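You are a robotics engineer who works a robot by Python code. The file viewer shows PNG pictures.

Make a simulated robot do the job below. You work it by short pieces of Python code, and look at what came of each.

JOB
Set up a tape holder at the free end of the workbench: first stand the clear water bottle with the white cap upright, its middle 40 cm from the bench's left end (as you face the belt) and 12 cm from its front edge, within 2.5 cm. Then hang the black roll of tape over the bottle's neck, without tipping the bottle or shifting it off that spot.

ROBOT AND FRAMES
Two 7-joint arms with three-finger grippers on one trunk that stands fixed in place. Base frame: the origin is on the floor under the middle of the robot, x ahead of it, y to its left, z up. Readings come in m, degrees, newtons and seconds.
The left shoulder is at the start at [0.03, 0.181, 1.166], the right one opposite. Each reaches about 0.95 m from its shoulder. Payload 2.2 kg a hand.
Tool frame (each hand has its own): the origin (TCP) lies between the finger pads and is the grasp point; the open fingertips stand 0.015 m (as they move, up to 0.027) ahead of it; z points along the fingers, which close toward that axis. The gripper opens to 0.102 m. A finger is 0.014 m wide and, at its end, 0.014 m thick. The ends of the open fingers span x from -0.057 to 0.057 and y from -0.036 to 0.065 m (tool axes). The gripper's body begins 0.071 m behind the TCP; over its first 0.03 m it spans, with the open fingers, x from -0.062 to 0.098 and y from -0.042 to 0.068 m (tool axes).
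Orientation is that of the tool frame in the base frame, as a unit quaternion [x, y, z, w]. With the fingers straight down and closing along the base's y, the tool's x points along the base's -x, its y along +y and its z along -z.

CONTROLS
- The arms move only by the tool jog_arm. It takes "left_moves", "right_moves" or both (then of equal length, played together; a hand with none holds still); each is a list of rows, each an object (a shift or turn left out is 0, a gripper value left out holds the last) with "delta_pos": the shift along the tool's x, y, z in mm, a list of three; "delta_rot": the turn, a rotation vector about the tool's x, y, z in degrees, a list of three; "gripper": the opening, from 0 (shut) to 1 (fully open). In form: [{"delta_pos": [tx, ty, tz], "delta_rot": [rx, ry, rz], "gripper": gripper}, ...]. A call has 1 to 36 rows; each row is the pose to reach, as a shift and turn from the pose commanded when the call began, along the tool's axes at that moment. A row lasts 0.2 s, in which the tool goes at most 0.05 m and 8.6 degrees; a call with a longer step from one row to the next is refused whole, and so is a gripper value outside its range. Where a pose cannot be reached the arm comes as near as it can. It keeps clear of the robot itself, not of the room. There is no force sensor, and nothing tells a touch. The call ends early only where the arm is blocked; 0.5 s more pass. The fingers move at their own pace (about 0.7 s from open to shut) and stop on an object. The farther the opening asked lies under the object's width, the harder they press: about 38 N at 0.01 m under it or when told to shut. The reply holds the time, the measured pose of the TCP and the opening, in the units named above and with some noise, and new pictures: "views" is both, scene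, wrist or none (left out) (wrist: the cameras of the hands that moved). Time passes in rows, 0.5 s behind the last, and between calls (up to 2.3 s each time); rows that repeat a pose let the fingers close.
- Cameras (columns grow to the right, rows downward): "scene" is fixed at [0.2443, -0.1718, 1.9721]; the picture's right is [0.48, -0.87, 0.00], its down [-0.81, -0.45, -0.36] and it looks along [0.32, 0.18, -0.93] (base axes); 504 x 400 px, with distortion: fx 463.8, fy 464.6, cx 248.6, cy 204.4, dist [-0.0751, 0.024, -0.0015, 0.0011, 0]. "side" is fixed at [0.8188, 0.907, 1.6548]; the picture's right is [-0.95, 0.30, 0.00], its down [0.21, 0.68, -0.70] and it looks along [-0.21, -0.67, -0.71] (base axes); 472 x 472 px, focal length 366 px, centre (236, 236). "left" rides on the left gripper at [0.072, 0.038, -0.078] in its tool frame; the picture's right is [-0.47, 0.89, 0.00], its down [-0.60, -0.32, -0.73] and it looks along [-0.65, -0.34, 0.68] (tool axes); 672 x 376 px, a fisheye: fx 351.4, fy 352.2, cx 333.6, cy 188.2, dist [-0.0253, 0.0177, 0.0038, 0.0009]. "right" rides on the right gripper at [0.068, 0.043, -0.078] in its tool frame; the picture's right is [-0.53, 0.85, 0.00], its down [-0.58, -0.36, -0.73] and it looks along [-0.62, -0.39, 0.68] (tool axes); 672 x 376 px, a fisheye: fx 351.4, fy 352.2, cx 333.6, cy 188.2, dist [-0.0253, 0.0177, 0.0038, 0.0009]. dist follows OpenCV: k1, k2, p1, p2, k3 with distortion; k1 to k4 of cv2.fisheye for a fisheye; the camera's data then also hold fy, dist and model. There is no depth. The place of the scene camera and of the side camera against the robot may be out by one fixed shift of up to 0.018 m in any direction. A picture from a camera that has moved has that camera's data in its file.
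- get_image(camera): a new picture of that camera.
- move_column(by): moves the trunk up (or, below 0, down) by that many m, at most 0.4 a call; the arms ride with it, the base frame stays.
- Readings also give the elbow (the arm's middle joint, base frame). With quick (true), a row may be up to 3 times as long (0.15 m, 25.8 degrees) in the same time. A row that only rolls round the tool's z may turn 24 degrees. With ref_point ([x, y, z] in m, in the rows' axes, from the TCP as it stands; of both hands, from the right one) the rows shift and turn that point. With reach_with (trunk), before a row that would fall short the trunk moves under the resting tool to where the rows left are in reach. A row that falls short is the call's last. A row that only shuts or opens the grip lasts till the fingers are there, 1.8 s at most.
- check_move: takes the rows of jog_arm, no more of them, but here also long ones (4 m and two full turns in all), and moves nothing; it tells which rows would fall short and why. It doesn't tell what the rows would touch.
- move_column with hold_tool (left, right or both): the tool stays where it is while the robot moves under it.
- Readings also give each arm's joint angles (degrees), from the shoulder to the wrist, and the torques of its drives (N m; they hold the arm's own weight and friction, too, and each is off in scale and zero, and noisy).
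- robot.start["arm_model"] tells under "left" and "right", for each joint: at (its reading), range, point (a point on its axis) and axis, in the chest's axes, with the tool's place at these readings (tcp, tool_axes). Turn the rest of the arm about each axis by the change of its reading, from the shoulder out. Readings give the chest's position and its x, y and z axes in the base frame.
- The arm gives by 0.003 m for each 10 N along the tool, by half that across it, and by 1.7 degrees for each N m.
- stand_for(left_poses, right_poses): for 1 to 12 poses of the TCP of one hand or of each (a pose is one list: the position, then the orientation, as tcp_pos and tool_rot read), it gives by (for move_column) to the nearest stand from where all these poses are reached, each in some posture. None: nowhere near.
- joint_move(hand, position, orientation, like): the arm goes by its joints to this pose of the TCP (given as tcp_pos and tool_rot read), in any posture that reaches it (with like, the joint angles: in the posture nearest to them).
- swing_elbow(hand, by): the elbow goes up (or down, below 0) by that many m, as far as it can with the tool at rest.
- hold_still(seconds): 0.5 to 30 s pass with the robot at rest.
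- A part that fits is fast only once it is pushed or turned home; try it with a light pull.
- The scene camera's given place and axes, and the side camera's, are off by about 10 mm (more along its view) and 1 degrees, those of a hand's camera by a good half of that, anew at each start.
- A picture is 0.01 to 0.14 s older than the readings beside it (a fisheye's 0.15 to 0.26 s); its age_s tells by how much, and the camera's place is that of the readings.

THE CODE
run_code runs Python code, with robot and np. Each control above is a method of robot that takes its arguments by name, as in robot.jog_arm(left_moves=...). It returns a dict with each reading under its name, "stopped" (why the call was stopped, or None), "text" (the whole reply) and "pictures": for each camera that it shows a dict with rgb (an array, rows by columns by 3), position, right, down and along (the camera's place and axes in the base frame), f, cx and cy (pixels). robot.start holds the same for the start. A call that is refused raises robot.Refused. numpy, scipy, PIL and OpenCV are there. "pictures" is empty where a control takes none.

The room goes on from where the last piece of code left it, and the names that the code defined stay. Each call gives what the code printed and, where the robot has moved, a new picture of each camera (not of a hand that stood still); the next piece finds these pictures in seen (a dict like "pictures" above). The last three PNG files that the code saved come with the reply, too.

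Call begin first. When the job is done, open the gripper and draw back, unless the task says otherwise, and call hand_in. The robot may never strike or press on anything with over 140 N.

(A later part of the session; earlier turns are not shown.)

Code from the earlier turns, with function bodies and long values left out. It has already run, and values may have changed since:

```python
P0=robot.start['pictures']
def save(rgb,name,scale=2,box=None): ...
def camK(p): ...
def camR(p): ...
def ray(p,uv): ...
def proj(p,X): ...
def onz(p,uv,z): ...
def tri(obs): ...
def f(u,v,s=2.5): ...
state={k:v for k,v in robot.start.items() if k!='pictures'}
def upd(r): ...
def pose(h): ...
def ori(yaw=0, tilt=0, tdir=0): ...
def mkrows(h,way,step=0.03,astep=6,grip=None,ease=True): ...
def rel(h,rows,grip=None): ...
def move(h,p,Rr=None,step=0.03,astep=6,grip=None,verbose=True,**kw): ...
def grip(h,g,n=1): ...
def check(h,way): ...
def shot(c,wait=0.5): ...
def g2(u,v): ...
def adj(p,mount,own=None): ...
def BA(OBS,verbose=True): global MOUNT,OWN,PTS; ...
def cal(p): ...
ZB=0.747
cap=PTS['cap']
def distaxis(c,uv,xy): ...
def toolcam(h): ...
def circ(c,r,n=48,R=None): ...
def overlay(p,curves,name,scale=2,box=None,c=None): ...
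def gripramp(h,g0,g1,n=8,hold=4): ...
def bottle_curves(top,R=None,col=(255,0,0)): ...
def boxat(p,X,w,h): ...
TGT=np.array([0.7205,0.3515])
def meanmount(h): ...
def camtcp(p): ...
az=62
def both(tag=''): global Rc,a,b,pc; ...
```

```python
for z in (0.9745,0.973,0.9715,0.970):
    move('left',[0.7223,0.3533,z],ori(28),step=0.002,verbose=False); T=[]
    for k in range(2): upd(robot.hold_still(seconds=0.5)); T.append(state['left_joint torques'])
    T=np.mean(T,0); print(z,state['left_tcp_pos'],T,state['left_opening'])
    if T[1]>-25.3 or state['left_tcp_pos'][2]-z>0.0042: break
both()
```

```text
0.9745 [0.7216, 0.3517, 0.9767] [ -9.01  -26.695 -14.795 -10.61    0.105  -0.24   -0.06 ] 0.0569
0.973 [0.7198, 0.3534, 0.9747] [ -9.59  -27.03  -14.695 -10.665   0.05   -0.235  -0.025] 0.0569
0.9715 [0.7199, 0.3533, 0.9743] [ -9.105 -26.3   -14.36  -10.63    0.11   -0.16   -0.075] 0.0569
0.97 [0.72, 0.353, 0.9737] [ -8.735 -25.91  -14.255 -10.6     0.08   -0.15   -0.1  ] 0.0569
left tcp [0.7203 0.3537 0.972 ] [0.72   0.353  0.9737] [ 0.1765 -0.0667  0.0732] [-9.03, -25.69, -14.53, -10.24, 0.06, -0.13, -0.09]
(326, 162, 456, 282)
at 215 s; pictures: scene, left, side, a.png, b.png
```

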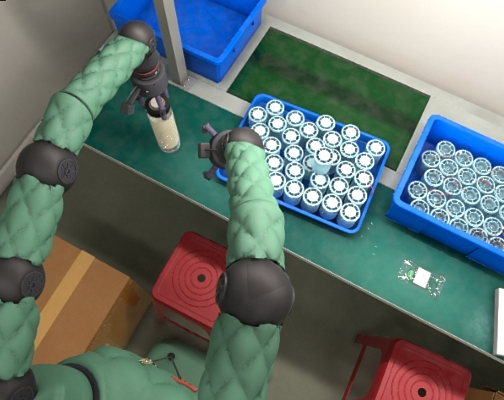

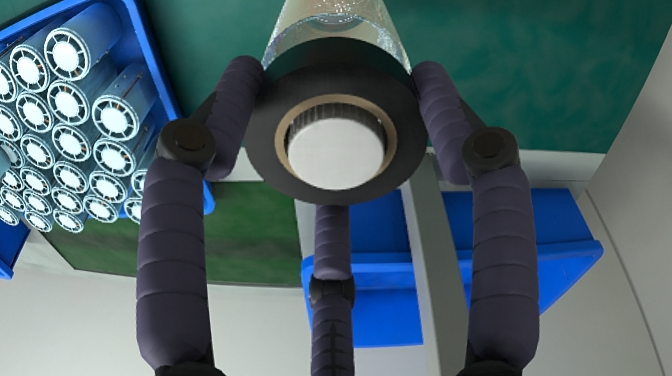

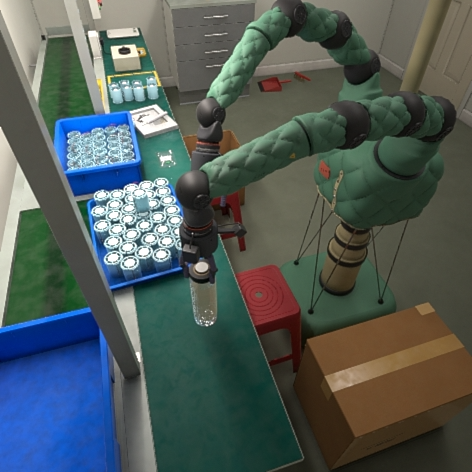

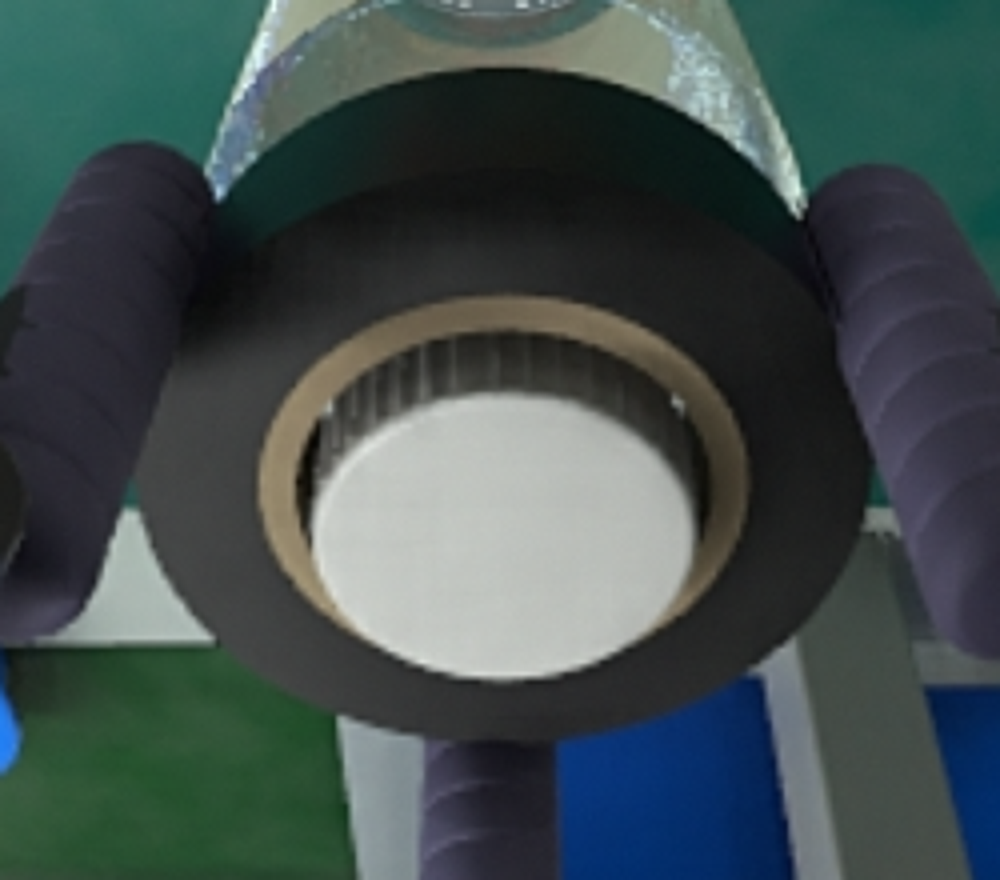

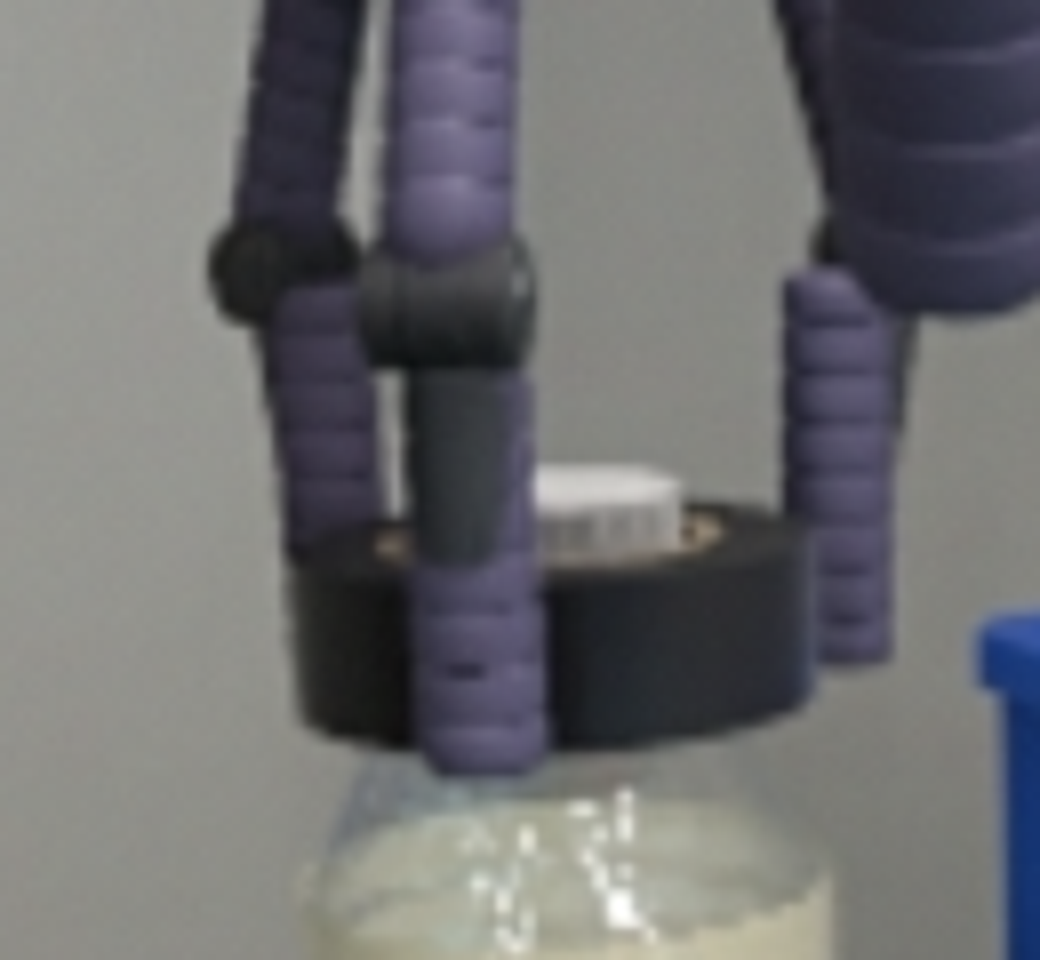

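```python
gripramp('left',0.50,0.68,6,2)
gripramp('left',0.68,0.95,4,2)
upd(robot.hold_still(seconds=1.0))
both()
```

```text
left opening 0.0667 None
left opening 0.0949 None
left tcp [0.72   0.3534 0.9724] [0.7199 0.3533 0.9734] [-0.2313 -0.0008  0.0515] [-9.03, -26.05, -14.66, -10.05, 0.15, -0.25, -0.13]
(326, 162, 456, 282)
at 221 s; pictures: scene, left, side, a.png, b.png
```

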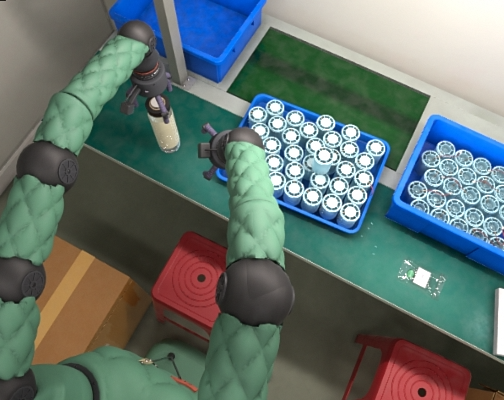

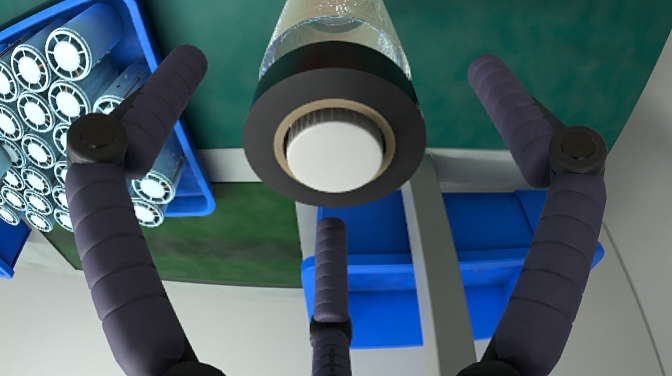

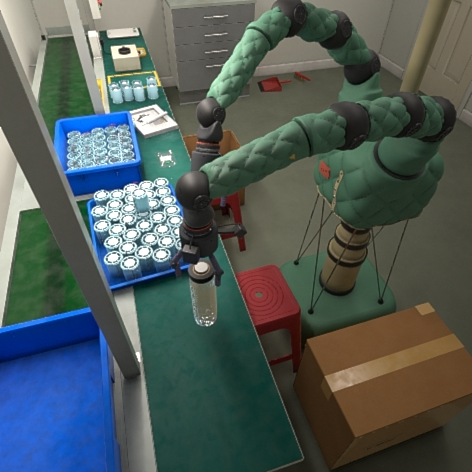

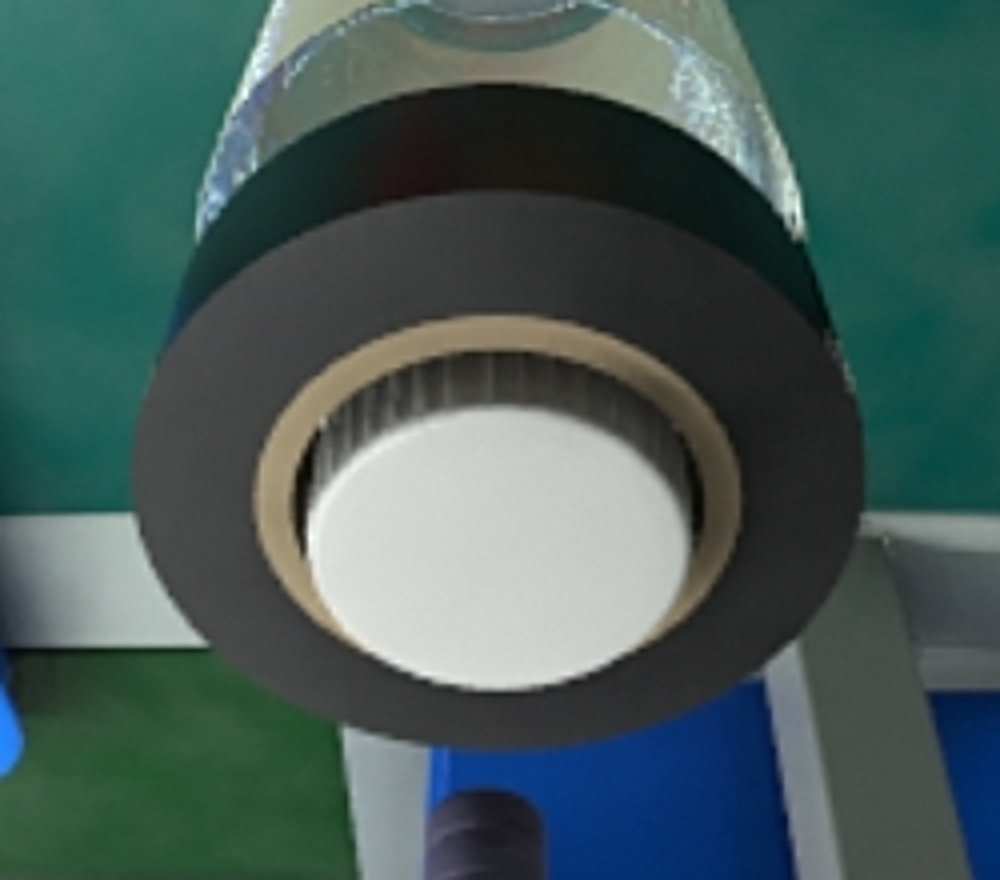

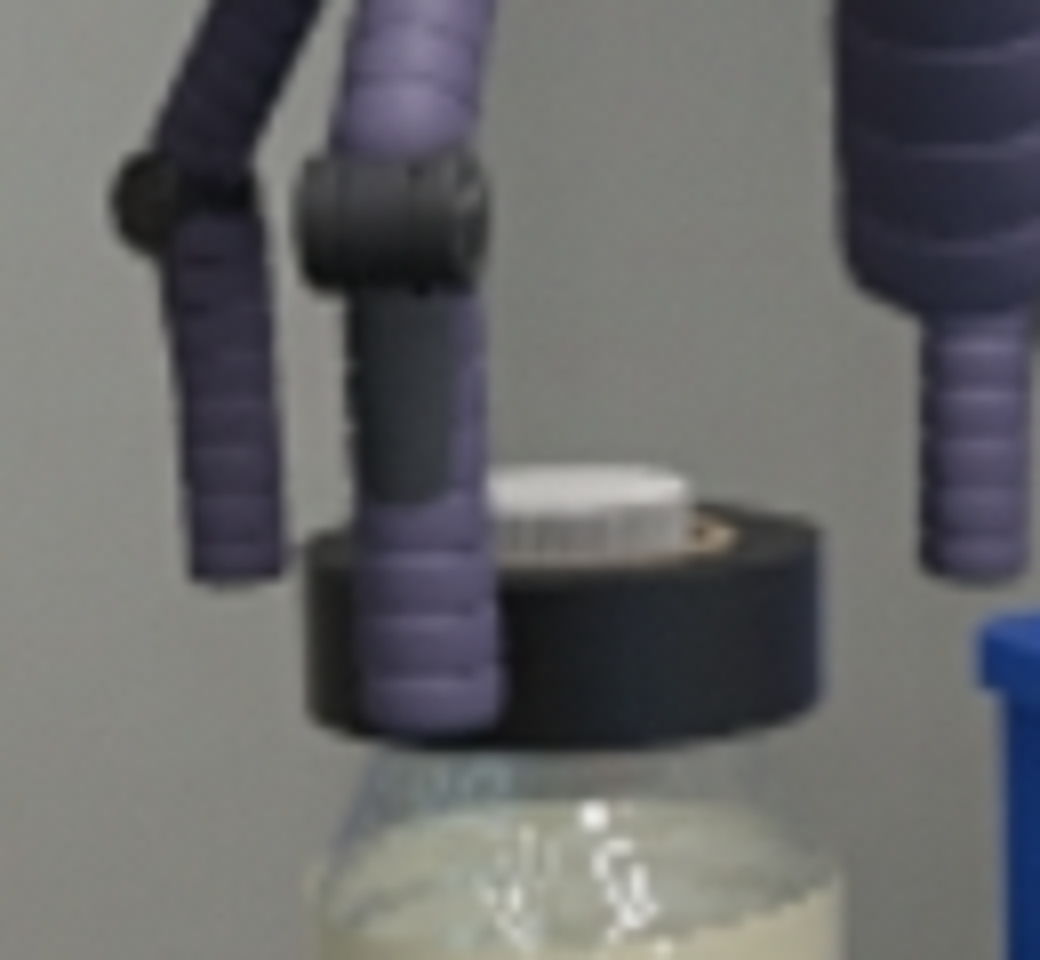

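```python
move('left',[0.7215,0.3535,1.04],ori(28),step=0.012)
move('left',[0.54,0.42,1.10],ori(35))
a=shot('left',1.0); b=shot('right',0)
fin=np.array([0.719,0.354,cap[2]])
overlay(a,bottle_curves(fin)[:1]+[(circ(np.r_[TGT,ZB],0.032),(255,255,0))],'a.png',2)
save(b['rgb'][::-1,::-1],'b.png',2)
move('right',[0.56,-0.05,1.06],ori(az+32,15,az))
move('right',[0.42,-0.42,1.16],ori(10))
upd(robot.hold_still(seconds=3))
t=shot('scene',0); s=shot('side',0)
im=np.hstack([P0['scene']['rgb'],t['rgb']]); save(im,'c.png',1.6)
```

```text
left at [0.7204 0.3537 1.0438] err mm [-1.1  0.2  3.8] deg [-0.25  0.06 -0.09] open 0.0949 q [10.2, 63.2, -2.4, 32.2, -19.7, 83.6, 19.4]
left at [0.5386 0.4219 1.1025] err mm [-1.4  1.9  2.5] deg [-0.14  0.07 -0.2 ] open 0.0949 q [18.3, 18.9, 12.9, 77.1, -20.7, 66.1, 24.2]
right at [ 0.5618 -0.0513  1.0602] err mm [ 1.8 -1.3  0.2] deg [ 0.02 -0.14 -0.01] open 0.1002 q [-12.8, 23.8, 17.2, 90.9, -11.8, 43.0, -74.2]
right at [ 0.4203 -0.4195  1.1613] err mm [0.3 0.5 1.3] deg [ 0.12 -0.1   0.33] open 0.1002 q [20.9, 0.0, 10.8, 97.1, -20.4, 66.0, -23.8]
at 239 s; pictures: scene, right, left, side, a.png, b.png, c.png
```

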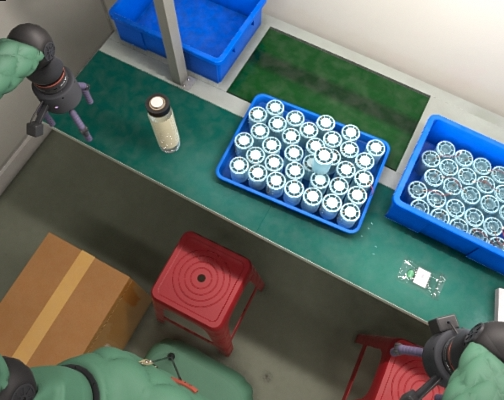

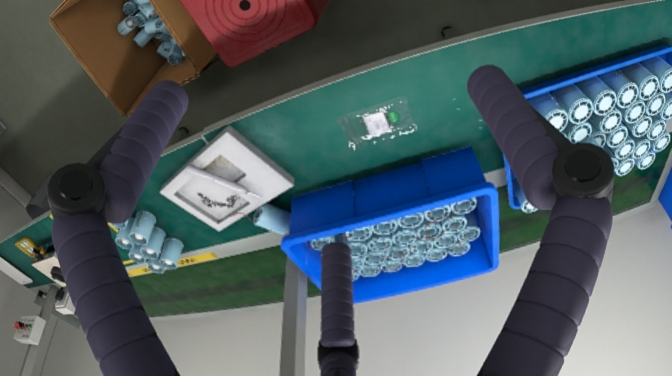

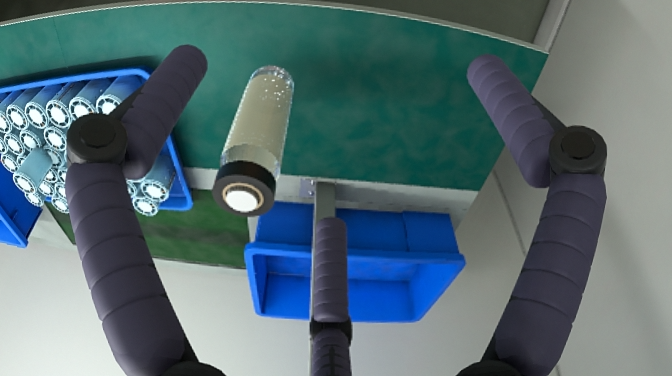

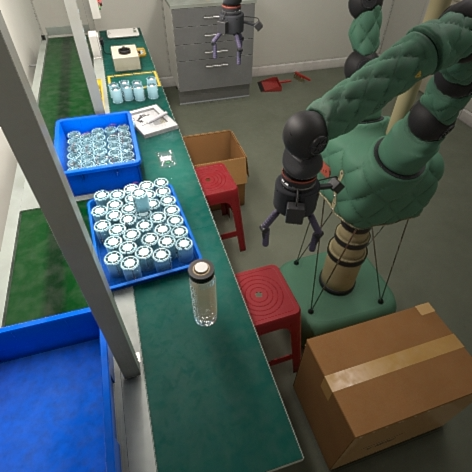

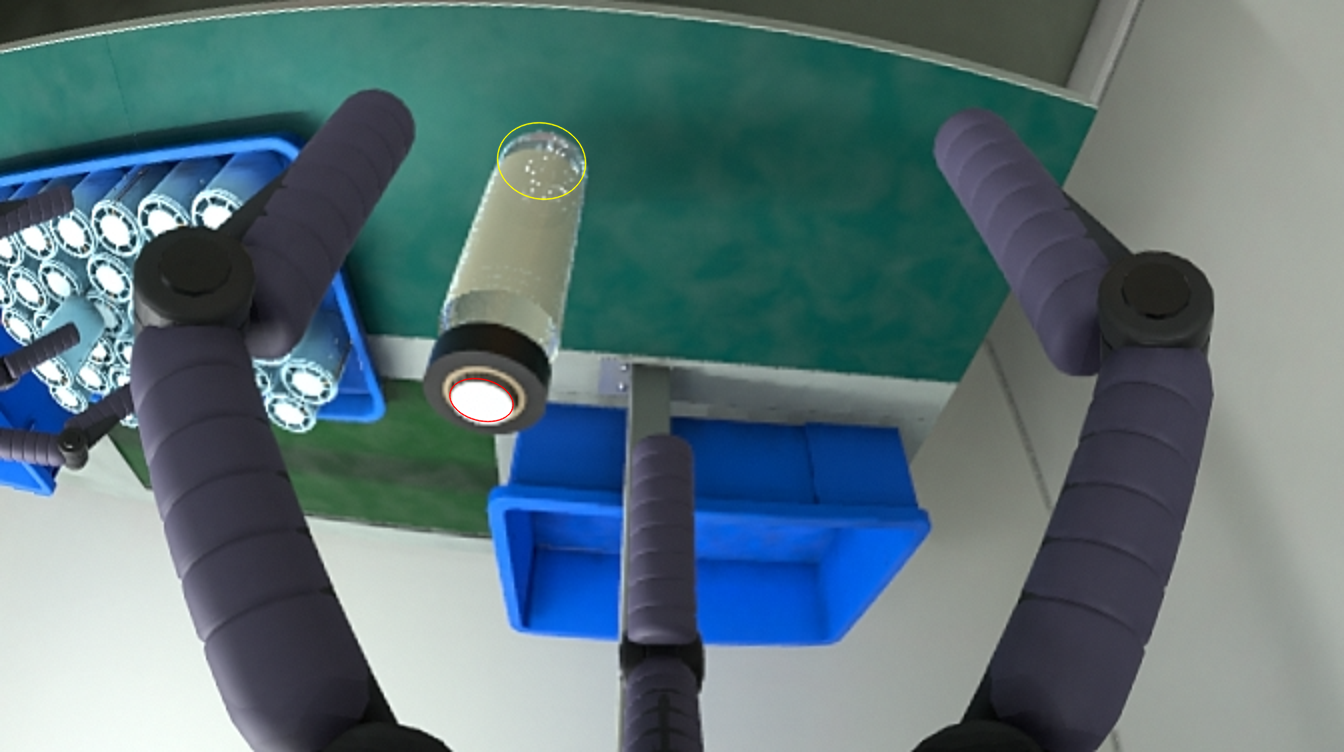

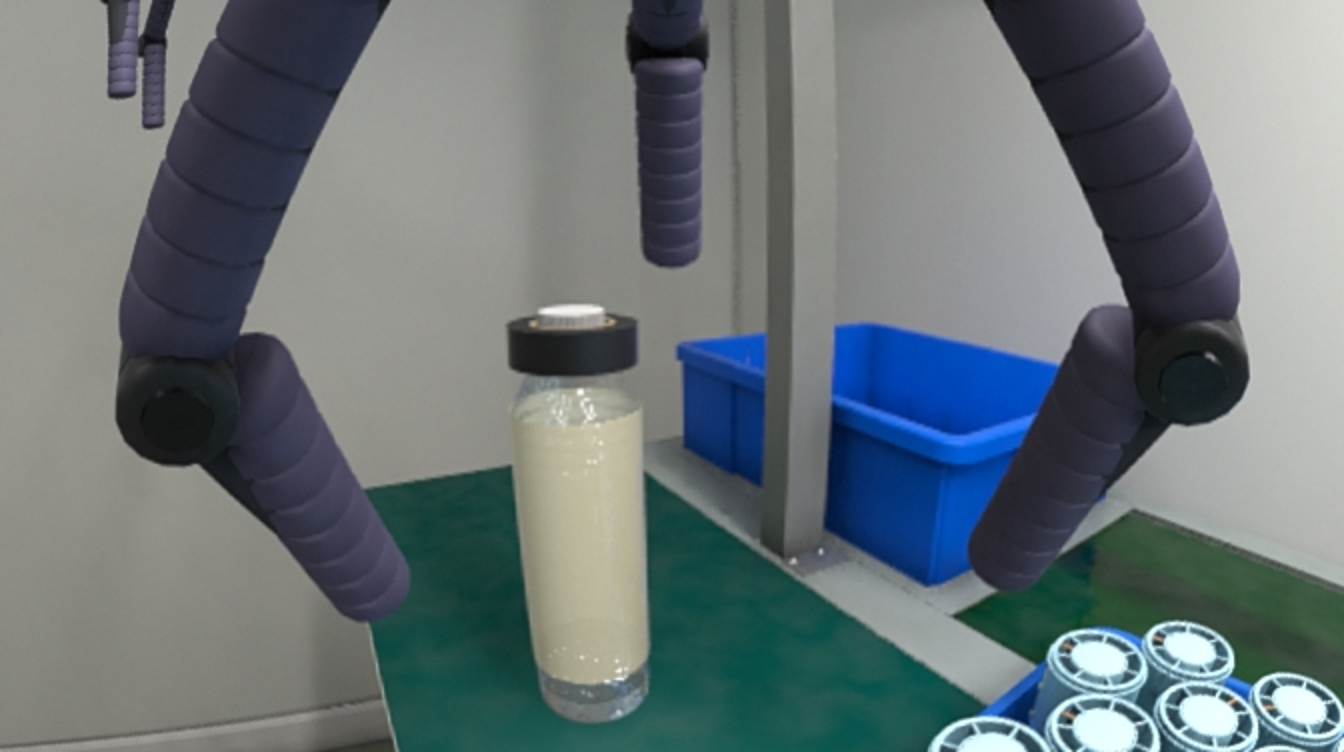

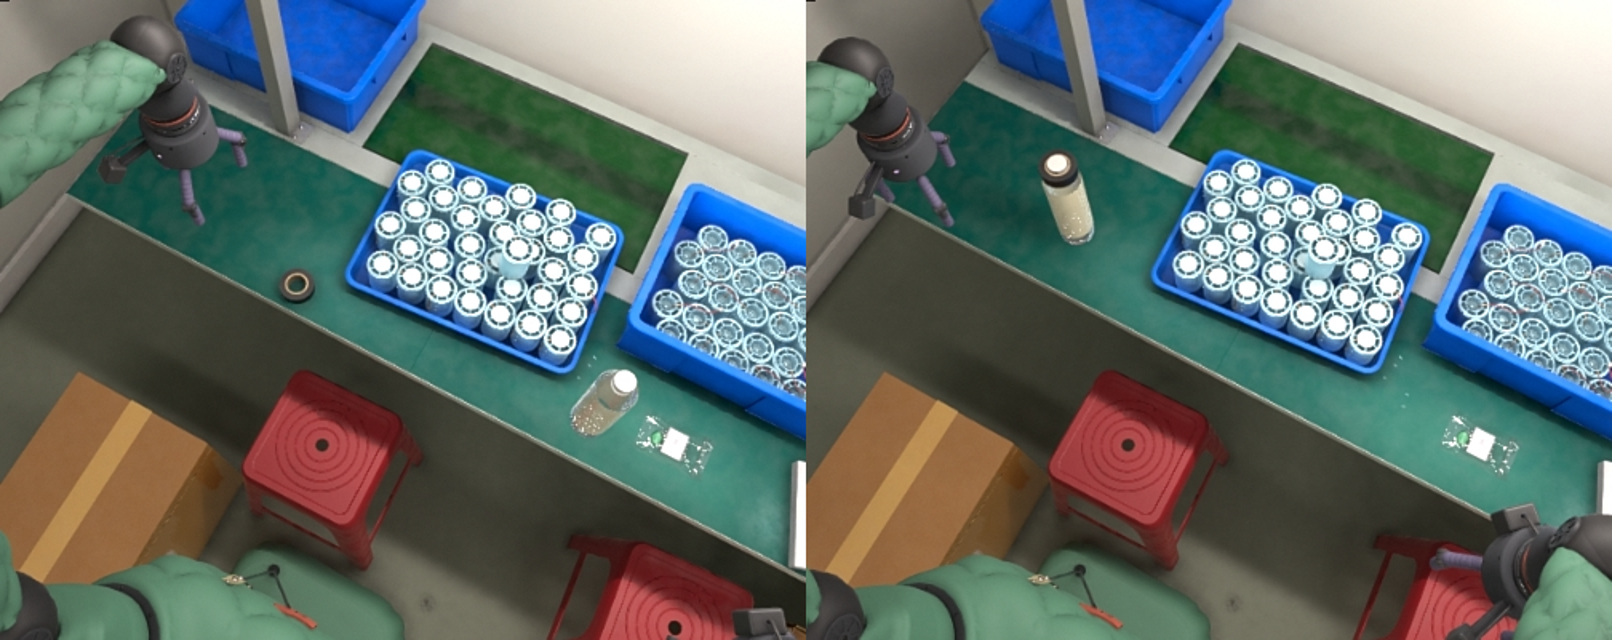

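Request:
hand_in()

```text
Handed in.
```

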